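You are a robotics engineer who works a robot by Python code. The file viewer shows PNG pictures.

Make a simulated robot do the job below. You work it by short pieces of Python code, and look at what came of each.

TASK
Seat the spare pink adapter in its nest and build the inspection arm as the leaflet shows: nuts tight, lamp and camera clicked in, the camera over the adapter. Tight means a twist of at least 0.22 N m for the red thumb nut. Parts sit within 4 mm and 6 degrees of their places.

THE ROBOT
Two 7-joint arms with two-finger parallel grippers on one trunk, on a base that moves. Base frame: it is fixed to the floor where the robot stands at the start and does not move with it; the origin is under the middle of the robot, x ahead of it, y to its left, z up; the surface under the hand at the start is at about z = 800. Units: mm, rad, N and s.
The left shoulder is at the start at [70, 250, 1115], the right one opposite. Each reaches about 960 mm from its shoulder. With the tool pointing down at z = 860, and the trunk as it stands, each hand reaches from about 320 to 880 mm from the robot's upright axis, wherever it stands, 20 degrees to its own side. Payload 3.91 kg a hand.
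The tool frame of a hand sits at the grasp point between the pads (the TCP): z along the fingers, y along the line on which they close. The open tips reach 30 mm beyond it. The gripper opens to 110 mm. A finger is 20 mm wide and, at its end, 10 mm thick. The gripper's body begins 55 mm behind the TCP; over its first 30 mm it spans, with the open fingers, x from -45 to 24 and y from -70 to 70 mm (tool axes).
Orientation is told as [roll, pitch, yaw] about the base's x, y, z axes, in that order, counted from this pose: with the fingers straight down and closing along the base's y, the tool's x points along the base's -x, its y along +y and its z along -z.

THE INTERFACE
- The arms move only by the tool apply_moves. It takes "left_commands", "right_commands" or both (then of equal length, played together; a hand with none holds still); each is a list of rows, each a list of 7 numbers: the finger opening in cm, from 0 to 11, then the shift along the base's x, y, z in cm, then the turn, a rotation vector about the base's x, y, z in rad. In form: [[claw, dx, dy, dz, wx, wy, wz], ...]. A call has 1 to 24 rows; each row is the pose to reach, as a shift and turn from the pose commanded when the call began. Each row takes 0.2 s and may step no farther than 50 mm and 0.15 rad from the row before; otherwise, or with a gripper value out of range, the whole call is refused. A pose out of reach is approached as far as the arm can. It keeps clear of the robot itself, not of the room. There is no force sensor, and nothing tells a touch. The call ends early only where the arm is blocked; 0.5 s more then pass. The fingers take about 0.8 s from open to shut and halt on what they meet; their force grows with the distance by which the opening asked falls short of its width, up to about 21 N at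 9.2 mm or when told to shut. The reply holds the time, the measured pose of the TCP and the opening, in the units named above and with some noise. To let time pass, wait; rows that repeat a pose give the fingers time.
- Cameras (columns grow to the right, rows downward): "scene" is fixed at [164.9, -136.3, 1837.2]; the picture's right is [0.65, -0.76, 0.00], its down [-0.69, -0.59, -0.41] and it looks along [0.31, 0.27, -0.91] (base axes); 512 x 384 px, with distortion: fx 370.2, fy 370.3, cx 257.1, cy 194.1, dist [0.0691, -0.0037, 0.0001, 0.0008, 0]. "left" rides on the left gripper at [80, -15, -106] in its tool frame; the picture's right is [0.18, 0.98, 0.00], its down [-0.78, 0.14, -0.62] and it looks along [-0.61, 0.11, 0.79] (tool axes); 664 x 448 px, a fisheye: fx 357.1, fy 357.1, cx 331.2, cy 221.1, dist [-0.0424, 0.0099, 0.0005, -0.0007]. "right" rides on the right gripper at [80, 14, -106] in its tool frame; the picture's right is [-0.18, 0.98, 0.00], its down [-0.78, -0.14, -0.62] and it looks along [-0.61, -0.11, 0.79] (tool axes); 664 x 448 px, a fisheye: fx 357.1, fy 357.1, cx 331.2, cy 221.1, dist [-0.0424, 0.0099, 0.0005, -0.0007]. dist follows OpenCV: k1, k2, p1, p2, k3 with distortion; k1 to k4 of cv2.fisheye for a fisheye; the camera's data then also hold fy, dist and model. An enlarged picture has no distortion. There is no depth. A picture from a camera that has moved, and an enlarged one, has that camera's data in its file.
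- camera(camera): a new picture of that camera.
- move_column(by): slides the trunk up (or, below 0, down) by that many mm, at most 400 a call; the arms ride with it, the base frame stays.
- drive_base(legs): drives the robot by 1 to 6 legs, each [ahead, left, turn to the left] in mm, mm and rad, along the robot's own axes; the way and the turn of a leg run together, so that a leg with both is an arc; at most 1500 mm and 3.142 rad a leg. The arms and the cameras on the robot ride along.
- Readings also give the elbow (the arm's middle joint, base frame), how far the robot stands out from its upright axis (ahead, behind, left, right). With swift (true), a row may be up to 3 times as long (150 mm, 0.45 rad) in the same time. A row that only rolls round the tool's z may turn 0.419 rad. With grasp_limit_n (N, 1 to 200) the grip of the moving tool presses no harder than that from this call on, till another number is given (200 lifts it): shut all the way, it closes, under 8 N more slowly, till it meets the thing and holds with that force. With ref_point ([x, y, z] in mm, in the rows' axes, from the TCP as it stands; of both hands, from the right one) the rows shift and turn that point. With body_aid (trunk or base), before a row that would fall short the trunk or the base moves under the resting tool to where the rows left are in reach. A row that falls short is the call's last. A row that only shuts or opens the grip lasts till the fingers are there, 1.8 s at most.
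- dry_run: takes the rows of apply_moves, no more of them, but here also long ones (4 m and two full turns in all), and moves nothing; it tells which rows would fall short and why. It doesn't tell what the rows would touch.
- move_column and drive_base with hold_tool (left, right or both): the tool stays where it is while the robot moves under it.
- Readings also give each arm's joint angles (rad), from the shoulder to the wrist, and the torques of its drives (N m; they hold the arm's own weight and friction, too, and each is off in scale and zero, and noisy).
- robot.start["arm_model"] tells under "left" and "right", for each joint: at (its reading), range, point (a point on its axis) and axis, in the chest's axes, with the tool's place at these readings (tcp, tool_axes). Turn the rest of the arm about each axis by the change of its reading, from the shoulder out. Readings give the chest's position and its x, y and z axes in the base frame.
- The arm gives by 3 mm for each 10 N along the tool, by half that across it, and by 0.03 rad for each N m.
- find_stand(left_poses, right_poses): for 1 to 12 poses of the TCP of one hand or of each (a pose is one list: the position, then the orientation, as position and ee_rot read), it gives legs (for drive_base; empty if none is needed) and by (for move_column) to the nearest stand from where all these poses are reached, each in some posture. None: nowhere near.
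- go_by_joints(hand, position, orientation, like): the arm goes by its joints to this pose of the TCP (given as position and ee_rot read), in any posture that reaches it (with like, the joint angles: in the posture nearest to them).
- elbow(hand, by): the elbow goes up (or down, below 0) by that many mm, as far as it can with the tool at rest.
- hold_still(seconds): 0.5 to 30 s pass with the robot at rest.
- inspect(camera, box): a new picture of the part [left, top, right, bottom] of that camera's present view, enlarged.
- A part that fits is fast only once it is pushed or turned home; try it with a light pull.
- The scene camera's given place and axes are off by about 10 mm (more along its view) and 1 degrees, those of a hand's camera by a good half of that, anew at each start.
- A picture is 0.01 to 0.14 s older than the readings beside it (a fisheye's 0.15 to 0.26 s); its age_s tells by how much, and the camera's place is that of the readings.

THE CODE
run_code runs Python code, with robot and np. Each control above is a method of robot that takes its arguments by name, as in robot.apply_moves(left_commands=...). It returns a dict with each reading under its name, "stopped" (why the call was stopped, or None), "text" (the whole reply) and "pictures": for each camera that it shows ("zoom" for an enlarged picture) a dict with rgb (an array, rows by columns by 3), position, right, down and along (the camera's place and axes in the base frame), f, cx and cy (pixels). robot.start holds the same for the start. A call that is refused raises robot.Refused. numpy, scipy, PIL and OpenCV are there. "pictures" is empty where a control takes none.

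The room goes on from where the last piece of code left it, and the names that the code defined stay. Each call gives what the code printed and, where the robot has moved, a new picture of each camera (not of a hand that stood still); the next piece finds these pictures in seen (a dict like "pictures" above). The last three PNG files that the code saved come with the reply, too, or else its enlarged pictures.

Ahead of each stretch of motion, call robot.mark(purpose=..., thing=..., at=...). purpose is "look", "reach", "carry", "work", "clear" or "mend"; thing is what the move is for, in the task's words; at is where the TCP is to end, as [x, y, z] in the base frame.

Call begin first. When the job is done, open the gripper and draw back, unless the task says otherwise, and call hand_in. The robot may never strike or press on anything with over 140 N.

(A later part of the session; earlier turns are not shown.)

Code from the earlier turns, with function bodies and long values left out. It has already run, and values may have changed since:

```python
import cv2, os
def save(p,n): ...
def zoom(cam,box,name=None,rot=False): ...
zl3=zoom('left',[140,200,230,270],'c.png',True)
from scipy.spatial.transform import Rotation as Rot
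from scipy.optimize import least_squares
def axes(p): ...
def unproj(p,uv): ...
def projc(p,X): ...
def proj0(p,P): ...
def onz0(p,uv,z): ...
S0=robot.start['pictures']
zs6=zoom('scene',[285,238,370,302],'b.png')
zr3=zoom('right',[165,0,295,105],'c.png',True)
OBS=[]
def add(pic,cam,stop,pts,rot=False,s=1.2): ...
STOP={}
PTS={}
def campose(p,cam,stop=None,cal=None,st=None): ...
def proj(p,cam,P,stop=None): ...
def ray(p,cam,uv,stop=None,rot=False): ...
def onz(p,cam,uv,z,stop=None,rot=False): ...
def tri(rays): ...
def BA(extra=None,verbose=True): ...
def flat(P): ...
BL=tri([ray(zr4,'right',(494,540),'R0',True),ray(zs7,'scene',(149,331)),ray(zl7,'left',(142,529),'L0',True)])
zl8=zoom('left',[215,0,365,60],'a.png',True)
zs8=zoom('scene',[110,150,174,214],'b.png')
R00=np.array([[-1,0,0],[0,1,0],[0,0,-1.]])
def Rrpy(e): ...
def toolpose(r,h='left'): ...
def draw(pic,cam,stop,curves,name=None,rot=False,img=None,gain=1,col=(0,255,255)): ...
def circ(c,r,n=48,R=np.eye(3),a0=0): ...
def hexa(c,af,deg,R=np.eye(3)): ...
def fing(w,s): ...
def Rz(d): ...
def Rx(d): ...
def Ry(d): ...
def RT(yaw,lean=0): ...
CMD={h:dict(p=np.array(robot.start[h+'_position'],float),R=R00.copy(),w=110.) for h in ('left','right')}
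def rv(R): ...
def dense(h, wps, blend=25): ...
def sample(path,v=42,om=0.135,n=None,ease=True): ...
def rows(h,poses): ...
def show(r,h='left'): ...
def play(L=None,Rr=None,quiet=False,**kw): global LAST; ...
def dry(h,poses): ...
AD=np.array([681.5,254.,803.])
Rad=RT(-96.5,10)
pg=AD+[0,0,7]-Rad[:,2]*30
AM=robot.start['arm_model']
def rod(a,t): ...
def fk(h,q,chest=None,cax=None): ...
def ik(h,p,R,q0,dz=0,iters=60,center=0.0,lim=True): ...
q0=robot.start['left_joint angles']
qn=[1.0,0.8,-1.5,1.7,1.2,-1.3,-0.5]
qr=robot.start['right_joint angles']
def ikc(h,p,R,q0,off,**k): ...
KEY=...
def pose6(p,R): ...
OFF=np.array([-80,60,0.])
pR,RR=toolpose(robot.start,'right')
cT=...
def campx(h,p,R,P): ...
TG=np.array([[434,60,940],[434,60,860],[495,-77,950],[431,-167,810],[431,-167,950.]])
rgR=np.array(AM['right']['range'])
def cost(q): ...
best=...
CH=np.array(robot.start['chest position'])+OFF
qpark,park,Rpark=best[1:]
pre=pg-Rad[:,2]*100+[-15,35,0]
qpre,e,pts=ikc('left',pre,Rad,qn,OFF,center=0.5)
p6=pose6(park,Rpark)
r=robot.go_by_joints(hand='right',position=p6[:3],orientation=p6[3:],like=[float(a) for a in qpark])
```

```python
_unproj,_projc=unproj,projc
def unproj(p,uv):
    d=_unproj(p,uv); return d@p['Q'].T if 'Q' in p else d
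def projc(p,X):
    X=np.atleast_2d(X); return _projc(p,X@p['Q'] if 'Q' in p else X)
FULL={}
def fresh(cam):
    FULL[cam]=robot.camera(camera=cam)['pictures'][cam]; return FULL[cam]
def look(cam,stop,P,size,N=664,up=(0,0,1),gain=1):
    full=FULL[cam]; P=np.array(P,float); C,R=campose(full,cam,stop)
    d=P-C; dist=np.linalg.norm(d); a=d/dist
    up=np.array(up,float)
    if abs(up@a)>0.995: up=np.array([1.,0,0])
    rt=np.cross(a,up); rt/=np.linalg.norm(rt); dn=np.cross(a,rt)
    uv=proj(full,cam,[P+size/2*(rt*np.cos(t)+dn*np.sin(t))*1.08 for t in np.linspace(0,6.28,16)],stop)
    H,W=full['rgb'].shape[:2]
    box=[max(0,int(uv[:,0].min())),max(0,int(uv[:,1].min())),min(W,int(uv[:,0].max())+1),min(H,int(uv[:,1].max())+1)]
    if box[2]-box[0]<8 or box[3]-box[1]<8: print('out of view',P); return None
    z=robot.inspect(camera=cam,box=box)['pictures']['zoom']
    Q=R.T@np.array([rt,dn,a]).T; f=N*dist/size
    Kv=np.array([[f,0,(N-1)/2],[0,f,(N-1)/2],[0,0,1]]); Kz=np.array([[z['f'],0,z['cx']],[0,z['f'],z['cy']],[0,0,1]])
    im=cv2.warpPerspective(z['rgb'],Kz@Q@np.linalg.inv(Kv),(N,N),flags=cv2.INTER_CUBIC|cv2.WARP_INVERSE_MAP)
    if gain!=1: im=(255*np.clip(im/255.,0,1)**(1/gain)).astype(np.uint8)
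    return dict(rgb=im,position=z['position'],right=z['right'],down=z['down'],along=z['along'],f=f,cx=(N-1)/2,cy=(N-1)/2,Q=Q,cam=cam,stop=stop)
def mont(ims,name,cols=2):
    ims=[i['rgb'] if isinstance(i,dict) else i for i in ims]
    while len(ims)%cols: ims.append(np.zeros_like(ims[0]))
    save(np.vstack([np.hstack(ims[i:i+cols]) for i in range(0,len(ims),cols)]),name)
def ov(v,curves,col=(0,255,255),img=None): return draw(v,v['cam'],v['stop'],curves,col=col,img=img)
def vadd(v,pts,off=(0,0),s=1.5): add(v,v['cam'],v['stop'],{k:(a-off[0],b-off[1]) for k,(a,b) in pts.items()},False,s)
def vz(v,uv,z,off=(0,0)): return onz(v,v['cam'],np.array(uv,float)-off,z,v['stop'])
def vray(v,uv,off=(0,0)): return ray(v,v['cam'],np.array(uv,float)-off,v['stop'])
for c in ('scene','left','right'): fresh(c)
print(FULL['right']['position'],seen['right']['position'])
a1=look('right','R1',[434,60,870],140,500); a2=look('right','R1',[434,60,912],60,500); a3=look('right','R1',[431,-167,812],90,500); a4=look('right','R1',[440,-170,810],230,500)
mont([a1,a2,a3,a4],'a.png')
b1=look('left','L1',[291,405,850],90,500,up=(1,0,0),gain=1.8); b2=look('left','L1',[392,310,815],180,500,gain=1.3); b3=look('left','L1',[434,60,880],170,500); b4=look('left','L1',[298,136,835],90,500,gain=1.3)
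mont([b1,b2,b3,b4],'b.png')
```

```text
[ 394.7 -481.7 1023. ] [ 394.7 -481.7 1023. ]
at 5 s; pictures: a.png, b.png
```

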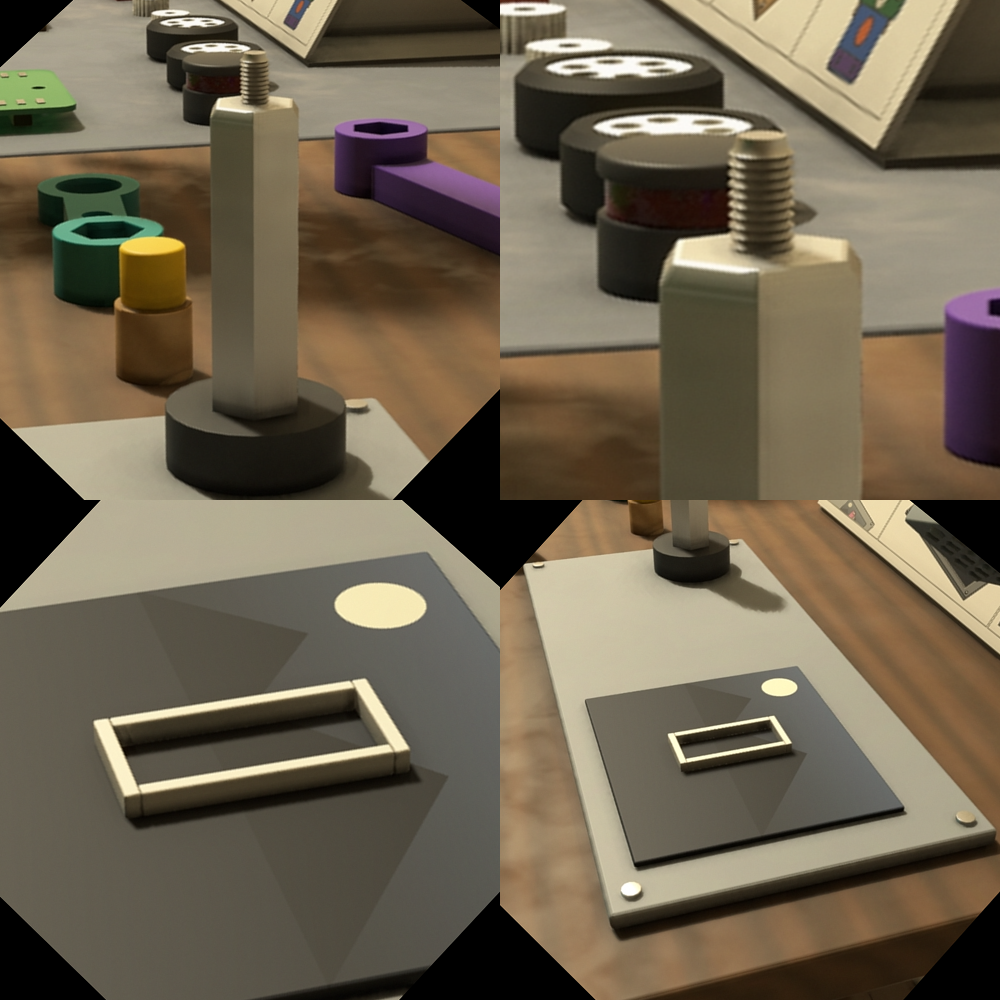

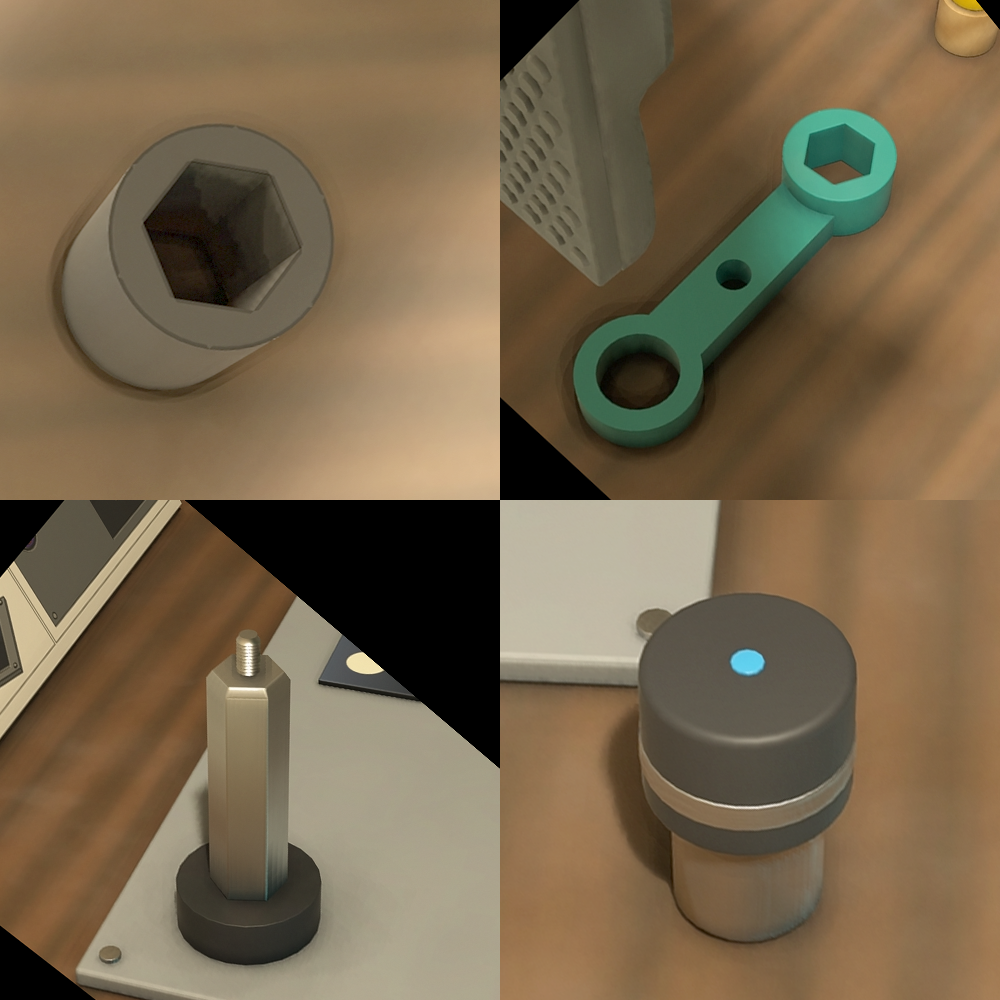

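```python
vadd(a2,dict(post=(761,136)),(500,0),2)
vadd(a3,dict(moon=(380,605),nFL=(365,679),nFR=(410,751),nNR=(125,796),nNL=(93,719),pFL=(428,552)),(0,500))
vadd(a4,dict(sNL=(538,565),sNR=(631,889),sFR=(966,817),pNL=(586,699),pFR=(903,807),pNR=(635,862)),(500,500),1.2)
vadd(a1,dict(lamp=(152,244)))
vadd(b1,dict(sh0=(190,158),sh1=(271,173),sh2=(303,249),sh3=(255,314),sh4=(175,298),sh5=(143,223)))
vadd(b2,dict(gh1=(845,124),gh2=(875,143),gh3=(871,174),gh4=(836,185),gh5=(805,165),gh0=(810,134),ghole=(734,274),gring=(638,371)),(500,0),1.2)
vadd(b3,dict(post=(248,635),sFL=(110,953)),(0,500),1.2)
vadd(b4,dict(camdot=(748,662),sNL=(655,622)),(500,500))
add(zs8,'scene','S',dict(sh5=(201,142),sh0=(226,139),sh1=(241,161),sh2=(229,184),sh3=(200,188),sh4=(185,165)))
add(zl8,'left','L0',dict(sh0=(174,520),sh1=(237,541),sh2=(256,626),sh5=(126,580)),True,2)
OBS[:]=[o for o in OBS if not(o[0]=='pFR' and o[2]=='L0')]
def flat(P):
    r=[]
    for g in (['sFL','sNL','sFR','sNR'],['pFL','pFR','pNL','pNR','moon'],['nutA','nutB'],['nFL','nFR','nNL','nNR'],['gh%d'%i for i in range(6)],['ph%d'%i for i in range(6)],['sh%d'%i for i in range(6)]):
        z=np.array([P[n][2] for n in g if n in P]); r+=list((z-z.mean())/0.2)
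    return r
sol=BA(flat)
for n in PTS: print(n,PTS[n])
print(STOP)
robot.mark(purpose='reach',thing='pink adapter',at=[float(a) for a in pre])
p6=pose6(pre,Rad)
r=robot.go_by_joints(hand='left',position=p6[:3],orientation=p6[3:],like=[float(a) for a in qpre])
CMD['left']=dict(p=pre.copy(),R=Rad,w=110.); show(r); LAST=r
```

```text
cost 60.92469213950744 315
scene [ 9.95  4.16 12.27] [-1.49  0.26 -0.53]
left [1.94 3.08 3.71] [-0.11 -0.75  0.09]
right [-1.14 -3.1  -5.98] [ 0.17  0.38 -0.1 ]
  bad sh5 S [-4.84  0.86]
  bad sh1 S [ 2.49 -3.98]
  bad sh4 S [-1.28  2.83]
  bad sh0 L0 [1.31 2.96]
  bad sh5 L0 [0.6  3.46]
camdot [298.43 137.65 860.48]
gh0 [408.51 260.55 824.34]
gh1 [402.29 248.17 824.37]
gh2 [388.2  247.12 824.36]
gh3 [380.08 258.84 824.36]
gh4 [386.06 271.11 824.36]
gh5 [400.49 272.31 824.34]
ghole [390.67 319.72 814.38]
gring [387.27 370.02 814.  ]
lamp [407.99 163.72 845.01]
moon [ 462.25 -114.04  810.58]
nFL [ 453.25 -148.61  815.31]
nFR [ 457.13 -173.83  815.45]
nNL [ 401.79 -156.13  815.39]
nNR [ 405.75 -181.38  815.48]
nutA [632.27 479.   816.38]
nutB [662.04 365.85 816.35]
pFL [476.24 -92.52 810.33]
pFR [ 495.41 -220.87  810.48]
pNL [ 363.06 -109.88  810.4 ]
pNR [ 382.98 -237.62  810.48]
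ph0 [531.74 413.33 830.79]
ph1 [530.01 399.3  830.8 ]
ph2 [517.23 394.03 830.84]
ph3 [505.8  402.04 830.87]
ph4 [508.28 415.92 830.84]
ph5 [520.97 421.98 830.8 ]
post [433.88  60.44 927.56]
pstud [576.57 268.12 856.72]
sFL [468.7  101.63 809.49]
sFR [ 519.43 -229.82  809.41]
sNL [330.08  80.36 809.39]
sNR [ 380.97 -251.    809.4 ]
sh0 [305.8  416.77 859.8 ]
sh1 [304.   402.47 859.83]
sh2 [290.77 396.81 859.84]
sh3 [279.01 405.47 859.85]
sh4 [281.51 419.62 859.83]
sh5 [294.25 425.09 859.8 ]
{'L0': array([ 0.36,  0.02,  0.08,  0.  , -0.  ,  0.  ]), 'R0': array([ 0.08,  0.04,  0.07, -0.  ,  0.  ,  0.  ]), 'L1': array([-0.32,  0.01, -0.06, -0.  , -0.  , -0.  ]), 'R1': array([-0.1 , -0.08, -0.11,  0.  , -0.  , -0.  ])}
left t 9.4 pos [668.8 311.5 937.1] rot [  0.17  -9.85 -96.6 ] w 110.1 err [-0.26  0.07 -0.93] [ 0.12 -0.18 -0.07] stopped None
   q [1.55, 0.576, -1.477, 1.1, 1.674, -1.56, -1.159] tq [28.19, 0.55, 8.63, -0.29, 0.22, 0.05, 0.06] elbow [337.1, 513.0, 1105.0]
at 9 s; pictures: scene, left
```

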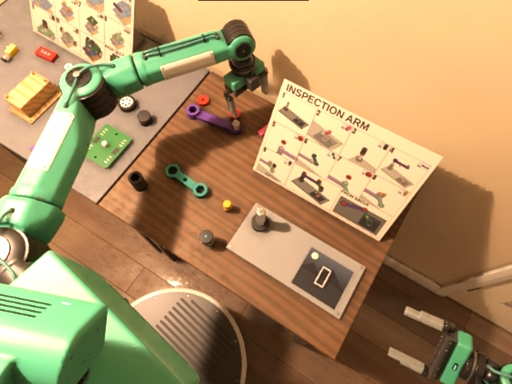

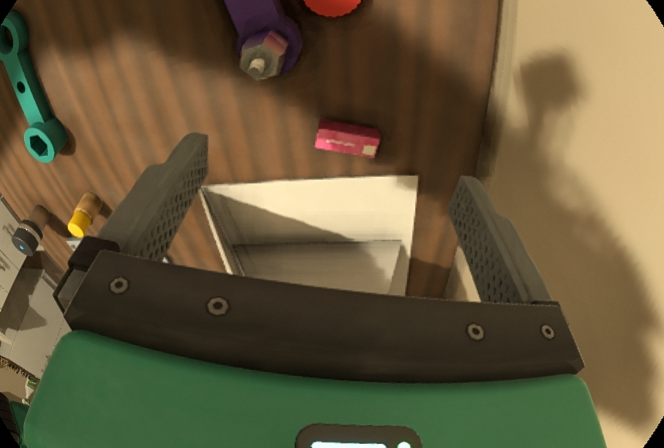

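```python
print(r['text'])
for c in ('scene','left','right'): fresh(c)
c1=look('scene','S',[620,380,815],300,664,up=(1,0,0))
save(c1,'a.png')
d1=look('left','L2',[681,254,812],70,500,gain=1.2); d2=look('left','L2',[625,325,840],90,500,gain=1.2); d3=look('left','L2',[394,290,820],150,500,gain=1.2); d4=look('left','L2',[350,150,845],130,500,gain=1.2)
mont([d1,d2,d3,d4],'b.png')
e1=look('right','R1',[600,370,830],250,664); save(e1,'c.png')
```

```text
time_s: 9.4
left_position: [668.8, 311.5, 937.1]
left_ee_rot: [0.003, -0.172, -1.686]
left_width: 110.1
left_joint angles: [1.55, 0.576, -1.477, 1.1, 1.674, -1.56, -1.159]
left_joint torques: [28.19, 0.55, 8.63, -0.29, 0.22, 0.05, 0.06]
left_elbow: [337.1, 513.0, 1105.0]
right_position: [419.3, -384.6, 938.0]
right_ee_rot: [1.27, 0.709, 0.044]
right_width: 110.0
right_joint angles: [0.794, 1.279, -0.897, 1.407, -0.44, 1.717, -2.562]
right_joint torques: [13.85, 14.55, 9.34, 2.56, 0.83, 0.0, -0.13]
right_elbow: [92.7, -568.7, 1025.0]
trunk travel left (down, up): [-550.0, 390.0]
robot x, y, heading: [-78.3, 58.9, 0.004]
stands out: [820.0, 290.0, 524.0, 698.0]
chest position: [-74.7, 59.6, 1110.4]
chest axes: [[1.0, 0.0011, -0.0039], [-0.0011, 1.0, 0.0009], [0.0039, -0.0009, 1.0]]
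at 9 s; pictures: a.png, b.png, c.png
```

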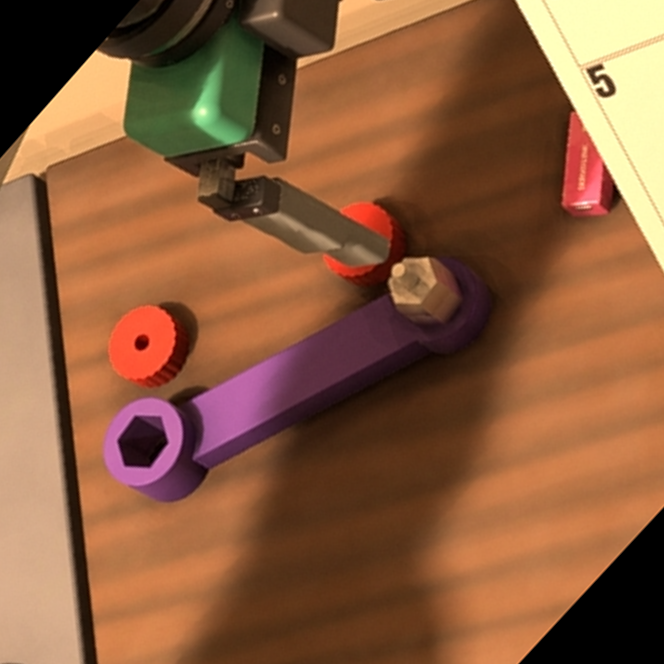

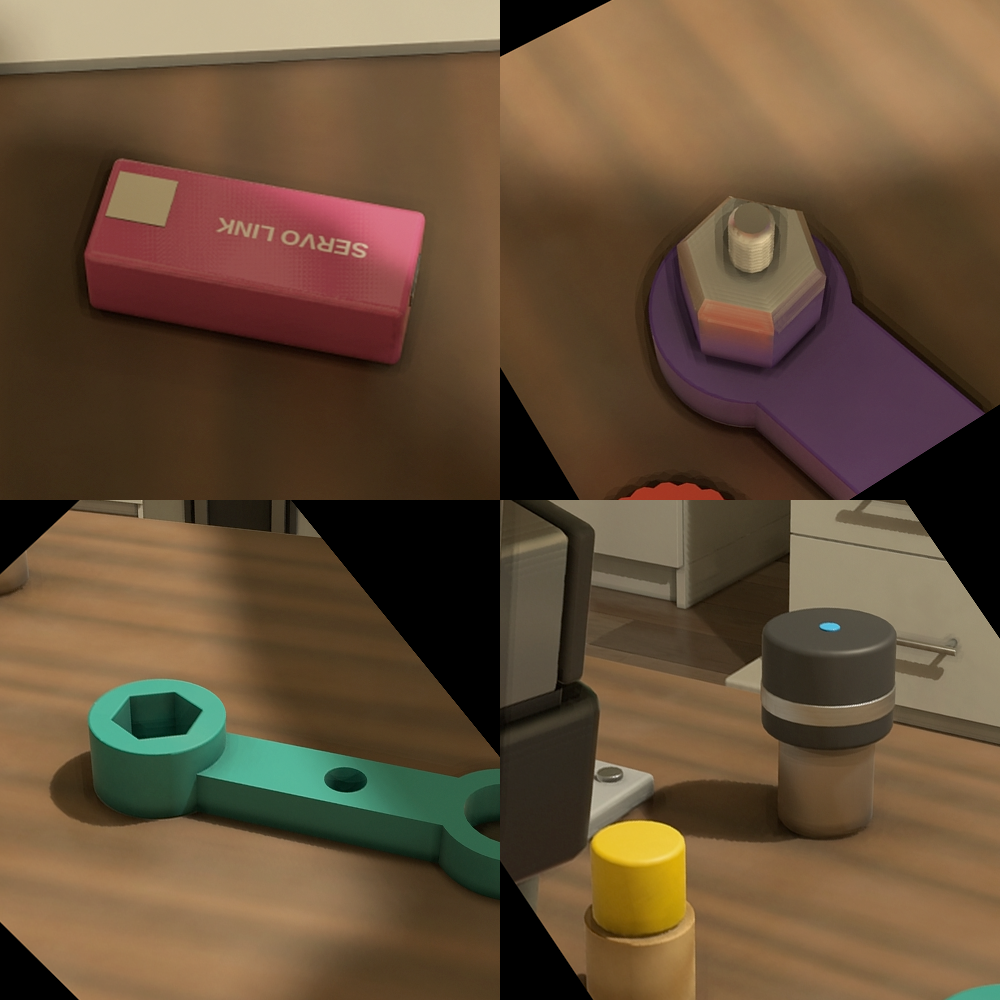

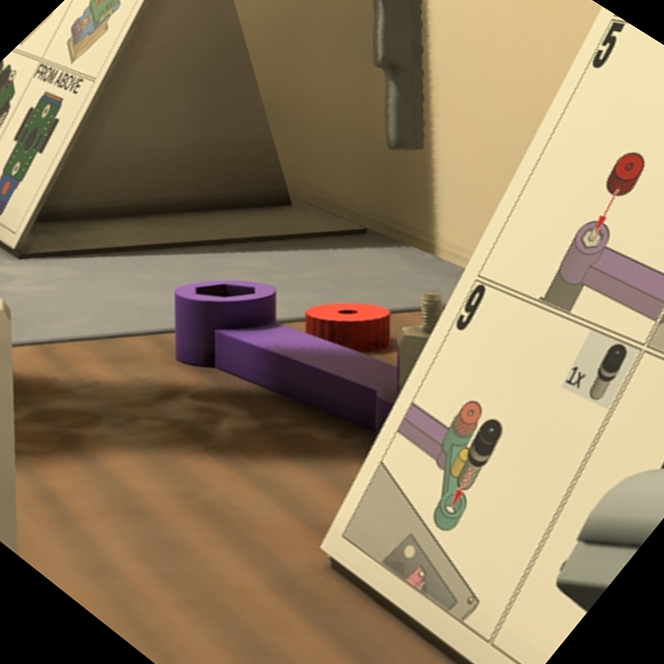

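```python
vadd(d3,dict(gh2=(130,696),gh3=(177,692),gh4=(204,713),gh5=(185,735),gh0=(134,739),gh1=(109,717),ghole=(346,778)),(0,500))
vadd(d4,dict(camdot=(829,627),lamp=(638,843),sNL=(608,774)),(500,500))
vadd(d1,dict(wFR=(120,171),wNR=(178,180),wNL=(166,227),wFL=(105,217)))
add(zl3,'left','L0',dict(wFL=(297,267),wFR=(328,273),wNR=(329,297),wNL=(296,292)),True)
vadd(d2,dict(pstud2=(751,220)),(500,0),3); vadd(c1,dict(pstud2=(398,270),nutA=(141,343))); vadd(e1,dict(pstud2=(431,294),nutA=(347,312)))
sol=BA(flat)
for n in ['wFR','wNR','wNL','wFL','pstud2','post','nutA','nutB','moon','nFL','nFR','nNL','nNR','lamp','camdot','ghole']: print(n,PTS[n])
zt=np.mean([PTS[n][2] for n in ['wFR','wNR','wNL','wFL']])
A=vz(d1,[(116,158),(426,212),(408,306),(84,257)],zt-0.3); print(A,A.mean(0))
print(np.degrees(np.arctan2(*(A[0]-A[1])[1::-1])),np.degrees(np.arctan2(*(A[3]-A[2])[1::-1])),np.linalg.norm(A[0]-A[1]),np.linalg.norm(A[1]-A[2]))
for z in (803,804,805): print(vz(d1,[(91,308),(400,365)],z))
print('hub',vz(c1,[(143,442)],831))
print('nest inner',vz(a3,[(354,683),(392,746),(136,783),(111,725)],PTS['nFL'][2],(0,500)))
```

```text
cost 75.19565739093804 367
scene [ 9.35  1.26 12.77] [-1.65  0.3  -0.62]
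left [1.53 2.65 3.9 ] [-0.04 -0.74 -0.05]
right [-0.7  -2.02 -5.12] [ 0.31  0.4  -0.22]
  bad sh5 S [-5.    0.98]
  bad sh1 S [ 2.36 -3.84]
  bad sh4 S [-1.38  2.96]
  bad sh0 L0 [1.34 3.14]
  bad sh5 L0 [0.7  3.61]
  bad gh4 L2 [-1.86 -3.32]
wFR [699.58 245.89 815.99]
wNR [691.3  246.49 815.76]
wNL [692.13 254.3  815.15]
wFL [700.77 253.41 815.3 ]
pstud2 [624.97 326.69 853.68]
post [433.89  60.44 928.11]
nutA [631.69 478.94 815.39]
nutB [661.7  365.73 815.41]
moon [ 462.57 -114.15  811.22]
nFL [ 453.65 -148.71  815.88]
nFR [ 457.58 -173.92  816.02]
nNL [ 402.31 -156.37  815.94]
nNR [ 406.32 -181.61  816.03]
lamp [407.92 163.41 845.45]
camdot [298.49 137.23 861.16]
ghole [390.07 319.24 815.22]
[[700.57 243.01 815.25]
 [656.32 248.57 815.25]
 [658.19 264.45 815.25]
 [702.74 260.39 815.25]] [679.45 254.11 815.25]
-7.170695821766391 -5.209524264422922 44.60688390321844 15.987251378109468
[[702.56 260.73 803.  ]
 [658.36 266.29 803.  ]]
[[702.4  261.37 804.  ]
 [658.4  266.91 804.  ]]
[[702.25 262.01 805.  ]
 [658.45 267.52 805.  ]]
hub [[575.5  467.48 831.  ]]
nest inner [[ 451.34 -149.97  815.88]
 [ 454.62 -171.75  815.88]
 [ 408.57 -177.62  815.88]
 [ 405.52 -158.62  815.88]]
at 9 s; pictures: none, as the robot has not moved
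```

```python
def go(wps,v=42,om=0.135,n=None,blend=25,hold=0,quiet=False,**kw):
    ps=sample(dense('left',wps,blend),v,om,n); ps+= [ps[-1]]*hold
    return play(L=ps,quiet=quiet,**kw)
def mark(purpose,thing,at): robot.mark(purpose=purpose,thing=thing,at=[round(float(a),1) for a in at])
AD=np.array([679.7,254.3,803.4])
pg=AD+[0,0,6.3]-Rad[:,2]*30+Rad[:,0]*0
pg=pg+np.array([0,0.5,0])
print(pg)
mark('reach','pink adapter',pg)
r=go([(pg-Rad[:,2]*35,Rad,62),(pg,Rad,62)],v=25,blend=15)
fresh('left'); p,R=toolpose(r)
f1=look('left','L3',AD+[0,0,10],100,664,gain=1.3)
def box(c,l,w,h,R):
    P=np.array([[sx*l/2,sy*w/2,0] for sx,sy in ((1,1),(1,-1),(-1,-1),(-1,1),(1,1))])
    return [c+P@R.T,c+(P+[0,0,h])@R.T]
def fingers(p,R,w): return [[p+R@np.array(q) for q in [(-10,s*w/2,0),(-10,s*w/2,30),(10,s*w/2,30),(10,s*w/2,0)]] for s in (1,-1)]
save(ov(f1,box(AD,44,18,12,Rz(-6.5))+fingers(p,R,62)),'a.png')
```

```text
[680.29 259.98 839.24]
left t 11.1 pos [679.9 259.6 838.5] rot [ -0.06  -9.68 -96.43] w 61.6 err [-0.39 -0.38 -0.74] [0.32 0.02 0.06] stopped None
   q [1.428, 0.459, -1.515, 1.012, 1.623, -1.422, -1.148] tq [29.8, 1.67, 7.89, 0.85, 0.11, 0.09, 0.05] elbow [357.5, 469.8, 1057.5]
at 11 s; pictures: scene, left, a.png
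```

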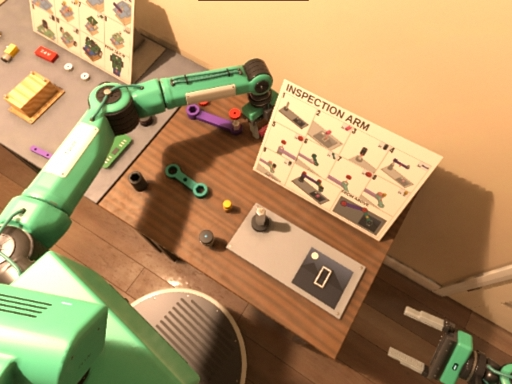

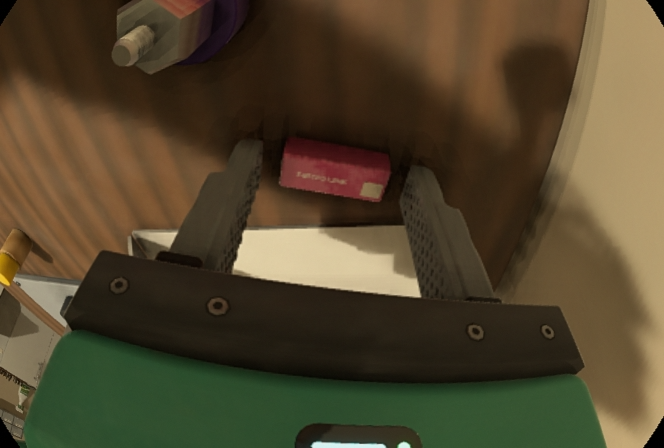

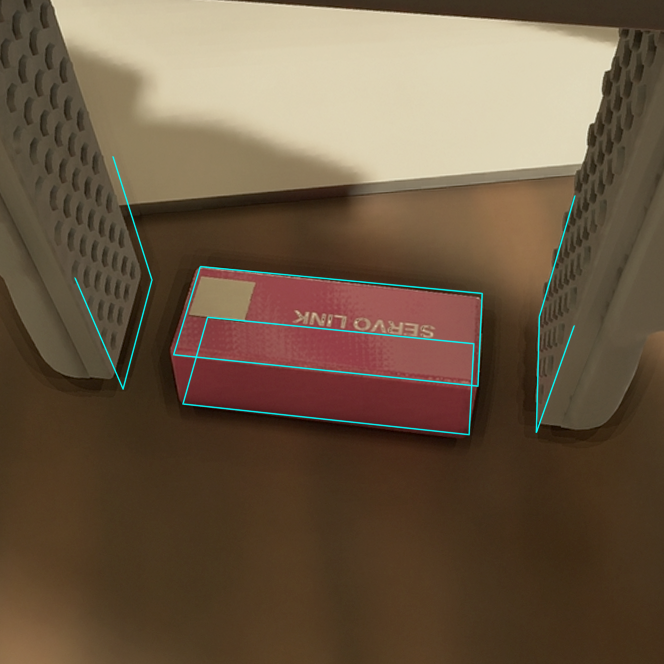

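```python
def grip(w,n=1,quiet=False,**kw):
    c=CMD['left']; return play(L=[(c['p'],c['R'],w)]*n,quiet=quiet,**kw)
vadd(f1,dict(wFR=(201,277),wNR=(252,282),wNL=(246,320),wFL=(190,315)),s=2)
r=grip(0)
fresh('left'); p,R=toolpose(r)
f2=look('left','L3',AD+[0,0,10],80,664,gain=1.4)
save(ov(f2,box(AD,44,18,12,Rz(-6.5))[1:]+fingers(p,R,44)),'a.png')
```

```text
left t 12.1 pos [679.4 259.5 837.5] rot [ -0.06 -10.08 -96.54] w 44.3 err [-0.89 -0.48 -1.74] [-0.08  0.07 -0.05] stopped None
   q [1.426, 0.461, -1.511, 1.012, 1.621, -1.421, -1.152] tq [29.6, 1.28, 7.61, 0.84, 0.18, 0.12, 0.04] elbow [354.7, 471.9, 1058.6]
at 12 s; pictures: scene, left, a.png
```

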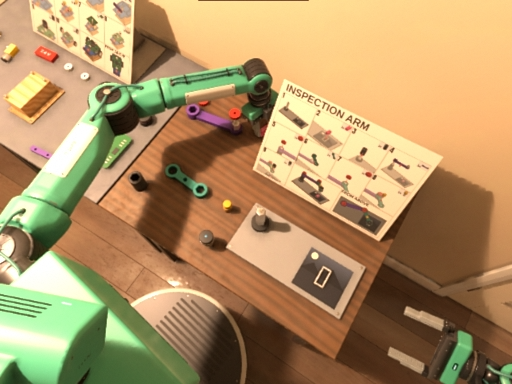

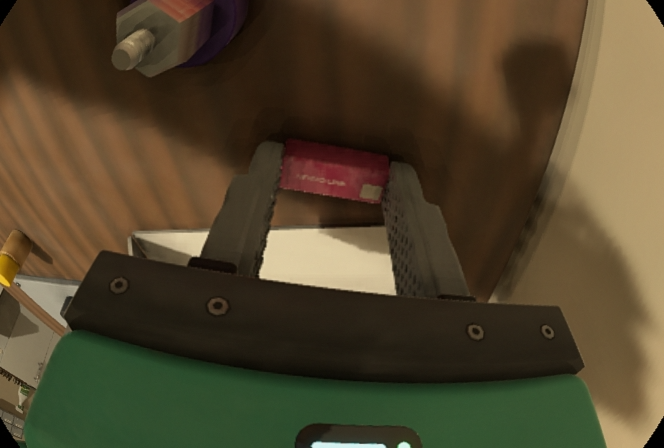

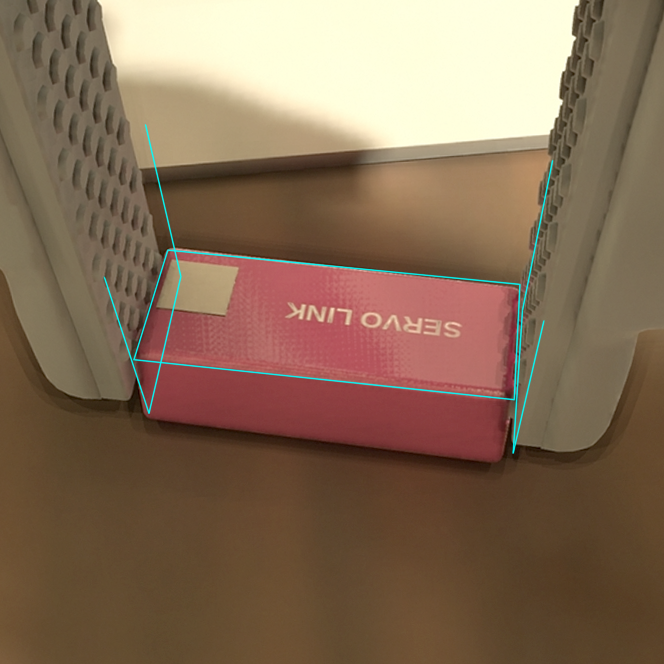

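```python
pgm=np.array([679.6,259.5,838.0])
ad_t=Rad.T@(AD-pgm); ad_t[1]=0; print(ad_t)
NC=np.mean([PTS[n] for n in ('nFL','nFR','nNL','nNR')],0); print(NC)
Rn=RT(-90+8.5,10)
hov=np.array([NC[0],NC[1],816+10])-Rn@ad_t; print(hov)
wps=[(pg-Rad[:,2]*70+[0,8,0],Rad,0),([540,275,995],RT(-92,10),0),([445,30,1000],RT(-85,10),0),(hov+[0,6,55],Rn,0),(hov,Rn,0)]
ps=sample(dense('left',wps,30),v=40); print(len(ps)); dry('left',ps[::2][:24])
mark('carry','pink adapter',hov)
r=play(L=ps)
def snap(stop):
    for c in ('left','right','scene'): fresh(c)
fresh('left');fresh('right'); p,R=toolpose(r)
g1=look('left','L4',NC+[0,0,5],100,664,gain=1.3); g2=look('right','R2',NC+[0,0,10],90,664,gain=1.2)
Rad_o=lambda R:R@Rad.T@Rz(-6.5)
nest=box(NC-[0,0,0],52,25.5,0,Rz(8.5))[:1]
save(ov(g1,box(p+R@ad_t,44,18,12,Rad_o(R))+nest),'a.png'); save(ov(g2,box(p+R@ad_t,44,18,12,Rad_o(R))+nest),'b.png')
```

```text
[ 0.93  0.   34.97]
[ 429.96 -165.15  815.97]
[ 429.2  -160.05  860.6 ]
20
every row is in reach
left t 16.9 pos [ 428.1 -160.3  860.4] rot [ -0.17 -10.14 -81.47] w 44.3 err [-1.1  -0.25 -0.2 ] [-0.16  0.15 -0.  ] stopped None
   q [1.501, -0.117, -1.635, 1.41, 1.492, -1.326, 0.11] tq [25.12, -0.33, 9.53, 0.12, 0.11, 0.06, 0.05] elbow [385.4, 245.8, 1078.0]
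at 17 s; pictures: scene, left, a.png, b.png
```

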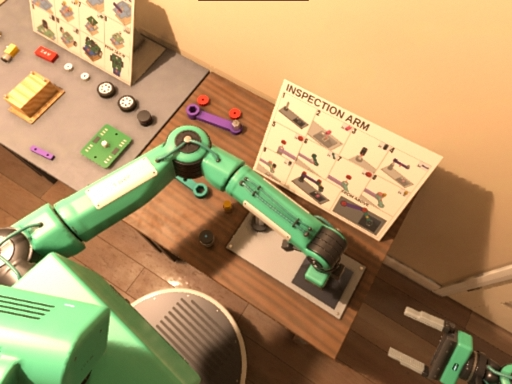

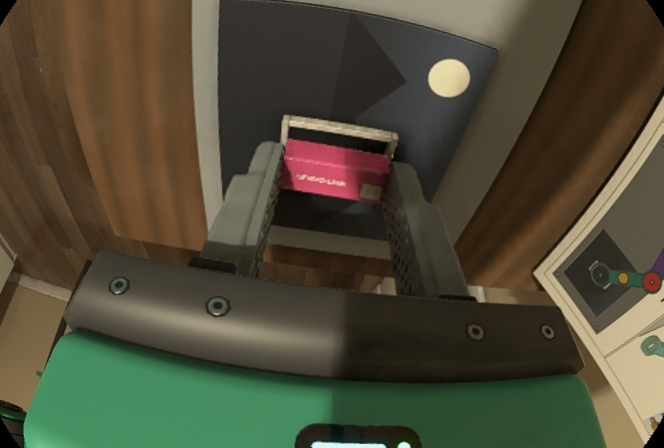

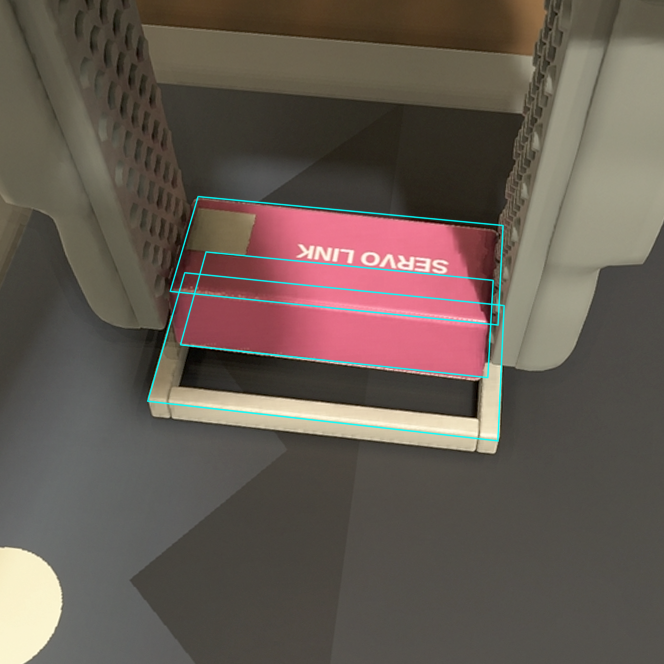

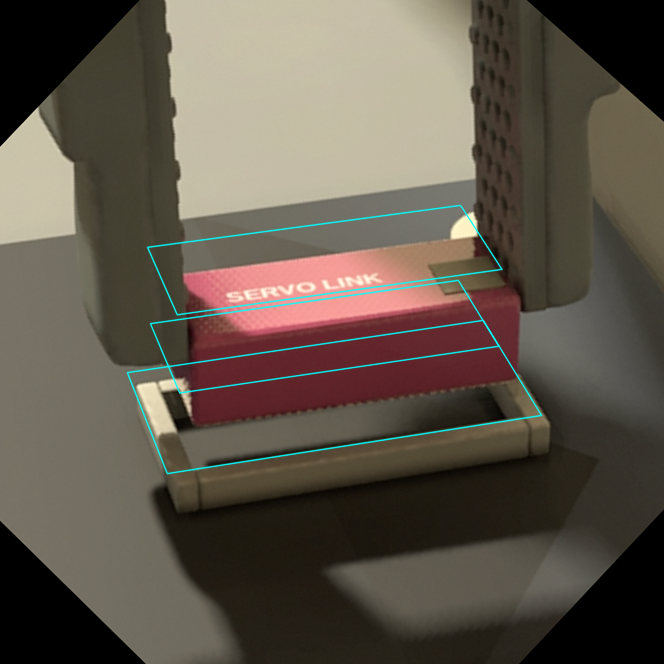

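```python
h1=look('left','L4',[455,-112,811],70,500); h2=look('left','L4',[380,-125,811],80,500)
h3=look('right','R2',[445,-200,811],150,500); h4=look('right','R2',[400,-230,811],90,500)
mont([h1,h2,h3,h4],'a.png')
h5=look('left','L4',NC+[0,2,7],66,664,gain=1.3); save(h5,'b.png')
h6=look('right','R2',NC+[0,0,8],66,664,gain=1.3); save(h6,'c.png')
```

```text
at 17 s; pictures: a.png, b.png, c.png
```

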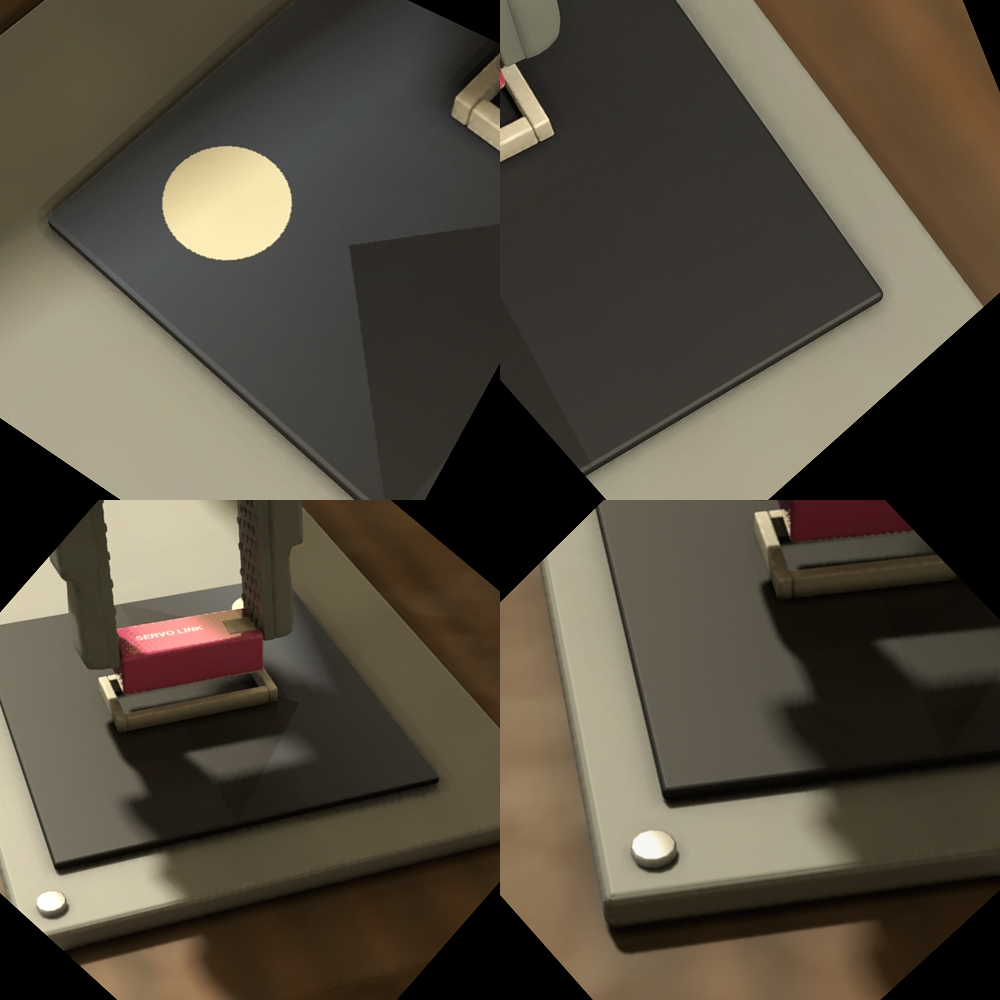

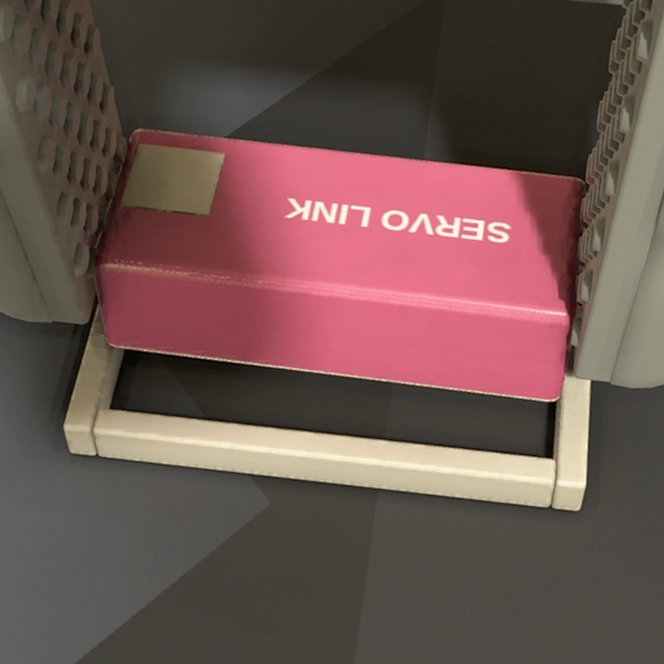

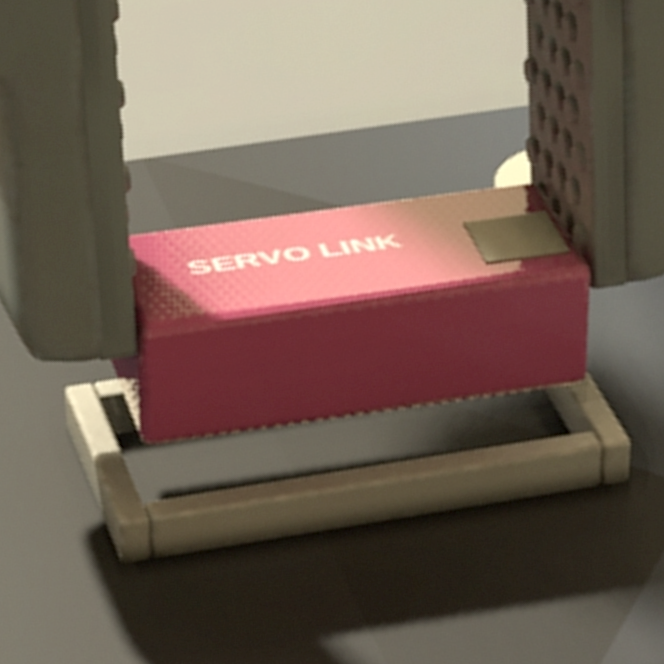

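```python
vadd(h1,dict(moon=(227,203),m1=(350,245),pFL=(48,218)),s=2)
vadd(h2,dict(pNL=(882,292)),(500,0),2)
vadd(h3,dict(pFR=(438,777),m2=(298,703)),(0,500))
vadd(h4,dict(pNR=(666,790),sNR=(654,846)),(500,500),2)
vadd(h5,dict(nFL=(64,427),nNL=(587,485),xFR=(139,144),xNR=(224,152),xNL=(209,215),xFL=(121,206)),s=2.5)
vadd(h6,dict(nNL=(65,387),nNR=(116,530),nFR=(632,444),xNL=(463,222),xFL=(542,210),xFR=(570,252),xNR=(486,263)),s=2.5)
vadd(a3,dict(m1=(308,633),m2=(448,775)),(0,500)); add(zr3,'right','R0',dict(m1=(157,399),m2=(292,306)),True); add(zs6,'scene','S',dict(m1=(175,147),m2=(291,192)))
def flat(P):
    r=[]
    for g in (['sFL','sNL','sFR','sNR'],['pFL','pFR','pNL','pNR','moon','m1','m2'],['nutA','nutB'],['nFL','nFR','nNL','nNR'],['gh%d'%i for i in range(6)],['ph%d'%i for i in range(6)],['sh%d'%i for i in range(6)],['wFR','wNR','wNL','wFL']):
        z=np.array([P[n][2] for n in g if n in P]); r+=list((z-z.mean())/0.2)
    return r
sol=BA(flat)
for n in ['wFR','wNR','wNL','wFL','xFR','xNR','xNL','xFL','post','nutA','moon','nFL','nFR','nNL','nNR','sNR']: print(n,PTS[n])
for s in STOP: print(s,STOP[s][:3],np.degrees(STOP[s][3:]))
NC=np.mean([PTS[n] for n in ('nFL','nFR','nNL','nNR')],0); print('NC',NC)
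zt=np.mean([PTS[n][2] for n in ['xFR','xNR','xNL','xFL']]); print(zt)
print('top L',vz(h5,[(133,128),(586,178),(568,316),(96,264)],zt-0.3))
print('top R',vz(h6,[(138,333),(589,264)],zt-0.6))
print('bot L',vz(h5,[(106,347),(560,403)],zt-12.1)); print('bot R',vz(h6,[(143,444),(587,381)],zt-12.1))
print('inner',vz(h5,[(99,410),(555,460)],NC[2]),vz(h6,[(146,506),(597,432)],NC[2]))
```

```text
cost 86.30428864598825 453
scene [10.07  1.66 13.75] [-1.65  0.27 -0.61]
left [1.43 2.09 4.66] [-0.03 -0.77 -0.06]
right [-1.08 -2.39 -4.33] [ 0.38  0.42 -0.2 ]
  bad pFL L0 [-3.    0.56]
  bad sh5 S [-4.99  0.98]
  bad sh1 S [ 2.36 -3.83]
  bad sh4 S [-1.37  2.96]
  bad sh0 L0 [1.35 3.11]
  bad sh5 L0 [0.7  3.57]
  bad gh4 L2 [-1.86 -3.33]
  bad nNR R2 [ 3.01 -3.17]
wFR [699.66 245.31 814.7 ]
wNR [691.42 246.02 814.64]
wNL [692.01 254.08 814.59]
wFL [700.62 253.15 814.61]
xFR [ 451.32 -169.81  835.79]
xNR [ 442.94 -171.02  835.91]
xNL [ 441.79 -162.98  835.86]
xFL [ 449.98 -161.64  835.91]
post [433.81  60.18 927.37]
nutA [631.52 478.61 814.66]
moon [ 462.36 -114.13  810.73]
nFL [ 453.45 -148.9   815.43]
nFR [ 457.42 -173.97  815.57]
nNL [ 402.18 -156.72  815.58]
nNR [ 405.99 -181.82  815.48]
sNR [ 381.63 -251.22  809.46]
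L0 [0.42 0.08 0.  ] [0.06 0.   0.08]
R0 [0.11 0.07 0.12] [-0.08  0.   -0.01]
L1 [-0.38  0.02 -0.06] [-0.06 -0.04 -0.07]
R1 [-0.2   0.27 -0.09] [-0.01 -0.   -0.02]
L2 [0.11 0.06 0.03] [-0.02  0.03 -0.01]
L3 [-0.17 -0.04 -0.02] [ 0.   -0.02 -0.  ]
L4 [ 0.05 -0.1   0.07] [0.01 0.   0.01]
R2 [ 0.08 -0.4  -0.05] [0.12 0.02 0.02]
NC [ 429.76 -165.35  815.52]
835.8664922272372
top L [[ 452.71 -171.88  835.57]
 [ 408.78 -177.9   835.57]
 [ 407.14 -160.9   835.57]
 [ 449.77 -154.6   835.57]]
top R [[ 408.63 -178.64  835.27]
 [ 452.96 -171.38  835.27]]
bot L [[ 449.93 -153.9   823.77]
 [ 406.29 -159.88  823.77]]
bot R [[ 408.66 -180.22  823.77]
 [ 452.61 -174.43  823.77]]
inner [[ 450.86 -151.83  815.52]
 [ 405.64 -158.96  815.52]] [[ 408.84 -178.68  815.52]
 [ 454.48 -171.2   815.52]]
at 17 s; pictures: none, as the robot has not moved
```

```python
c=CMD['left']['p'].copy(); Rn2=RT(-81.0,10)
tgt=c+[0.4,1.1,-13.6]
mark('carry','pink adapter',tgt)
r=go([(c+[0.4,1.1,-5],Rn2,0),(tgt,Rn2,0)],n=5,blend=0)
fresh('left');fresh('right')
h5=look('left','L5',NC+[0,0,2],75,500,gain=1.3); h6=look('right','R3',NC+[0,0,2],75,500,gain=1.3); mont([h5,h6],'a.png')
```

```text
left t 18.1 pos [ 427.9 -158.5  850.5] rot [ -0.17  -9.97 -80.96] w 44.3 err [-1.7   0.45  3.5 ] [0.   0.17 0.01] stopped None
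   q [1.485, -0.117, -1.646, 1.405, 1.478, -1.316, 0.115] tq [23.46, 1.47, 6.98, -0.88, -0.52, -0.11, 0.02] elbow [382.0, 243.4, 1070.3]
at 18 s; pictures: scene, left, a.png
```

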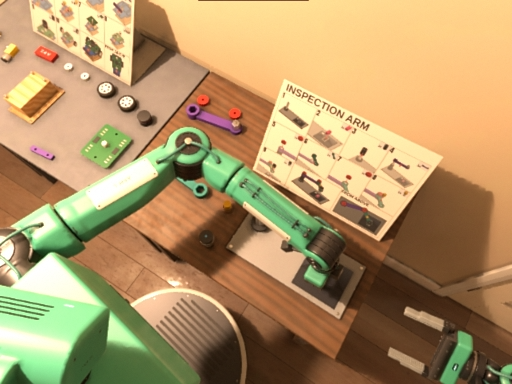

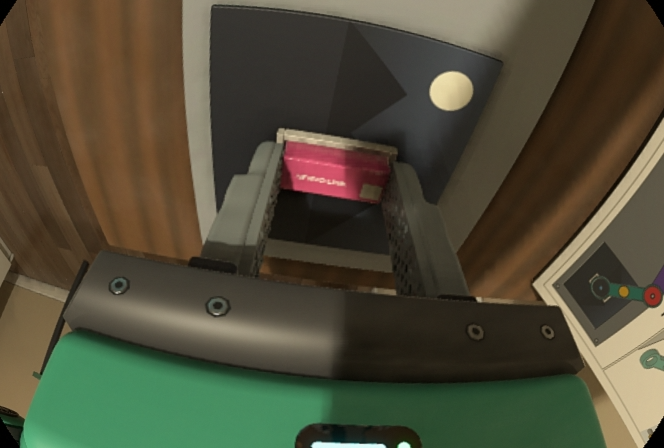

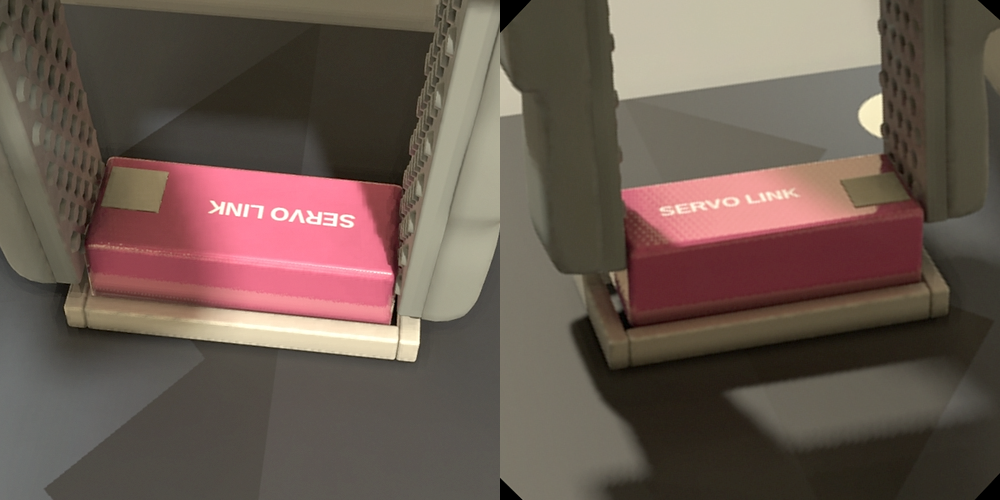

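```python
k1=look('left','L5',NC+[22,5,2],30,500,gain=1.4); k2=look('left','L5',NC+[-24,2,2],30,500,gain=1.4)
k3=look('right','R3',NC+[-22,-6,2],36,500,gain=1.6); k4=look('right','R3',NC+[24,-2,2],36,500,gain=1.6); mont([k1,k2,k3,k4],'a.png')
vadd(h5,dict(nFL=(65,304),nNL=(419,341),yFR=(115,167),yNR=(170,171),yNL=(159,212),yFL=(102,207),m1=(44,488)))
vadd(h6,dict(nNR=(607,345),nFR=(950,289),yNL=(840,180),yFL=(892,173),yFR=(911,200),yNR=(855,208),m1=(825,150),m2=(993,321)),(500,0))
sol=BA(flat,False)
for n in ['FR','NR','NL','FL']: print(n,PTS['x'+n],PTS['y'+n],PTS['n'+n])
```

```text
FR [ 451.34 -170.16  835.22] [ 451.85 -167.47  826.59] [ 457.35 -174.25  814.97]
NR [ 442.96 -171.37  835.33] [ 443.46 -168.79  826.72] [ 405.89 -182.18  814.85]
NL [ 441.81 -163.32  835.27] [ 442.4  -160.68  826.72] [ 402.3  -157.1   815.03]
FL [ 450.01 -161.97  835.32] [ 450.56 -159.43  826.6 ] [ 453.53 -149.27  814.9 ]
at 18 s; pictures: a.png
```

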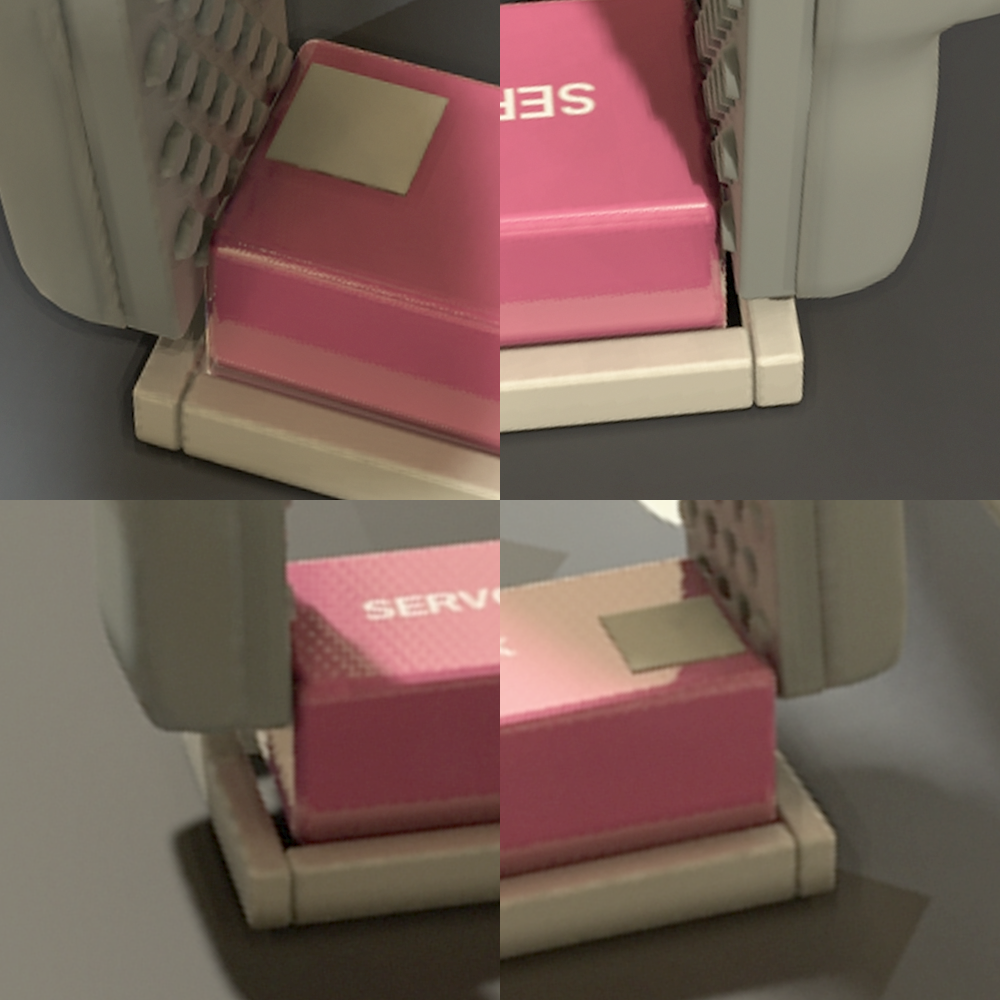

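```python
c=CMD['left']['p'].copy()
mark('work','pink adapter',c+[-0.7,-1.6,-1])
r=play(L=[(c+[-0.2,-0.5,3],Rn2,0),(c+[-0.7,-1.7,3],Rn2,0),(c+[-0.7,-1.7,1],Rn2,0),(c+[-0.7,-1.7,-1],Rn2,0)])
fresh('left');fresh('right')
h5=look('left','L6',NC+[0,0,2],75,500,gain=1.3); h6=look('right','R4',NC+[0,0,2],75,500,gain=1.3); mont([h5,h6],'a.png')
```

```text
left t 19.1 pos [ 427.9 -158.9  850.5] rot [ -0.29  -9.8  -80.84] w 44.3 err [-1.    1.75  4.5 ] [0.16 0.31 0.11] stopped None
   q [1.484, -0.12, -1.646, 1.4, 1.477, -1.319, 0.115] tq [21.9, -0.32, 7.68, -1.33, -0.67, 0.71, -0.06] elbow [382.3, 242.3, 1067.3]
at 19 s; pictures: scene, a.png
```

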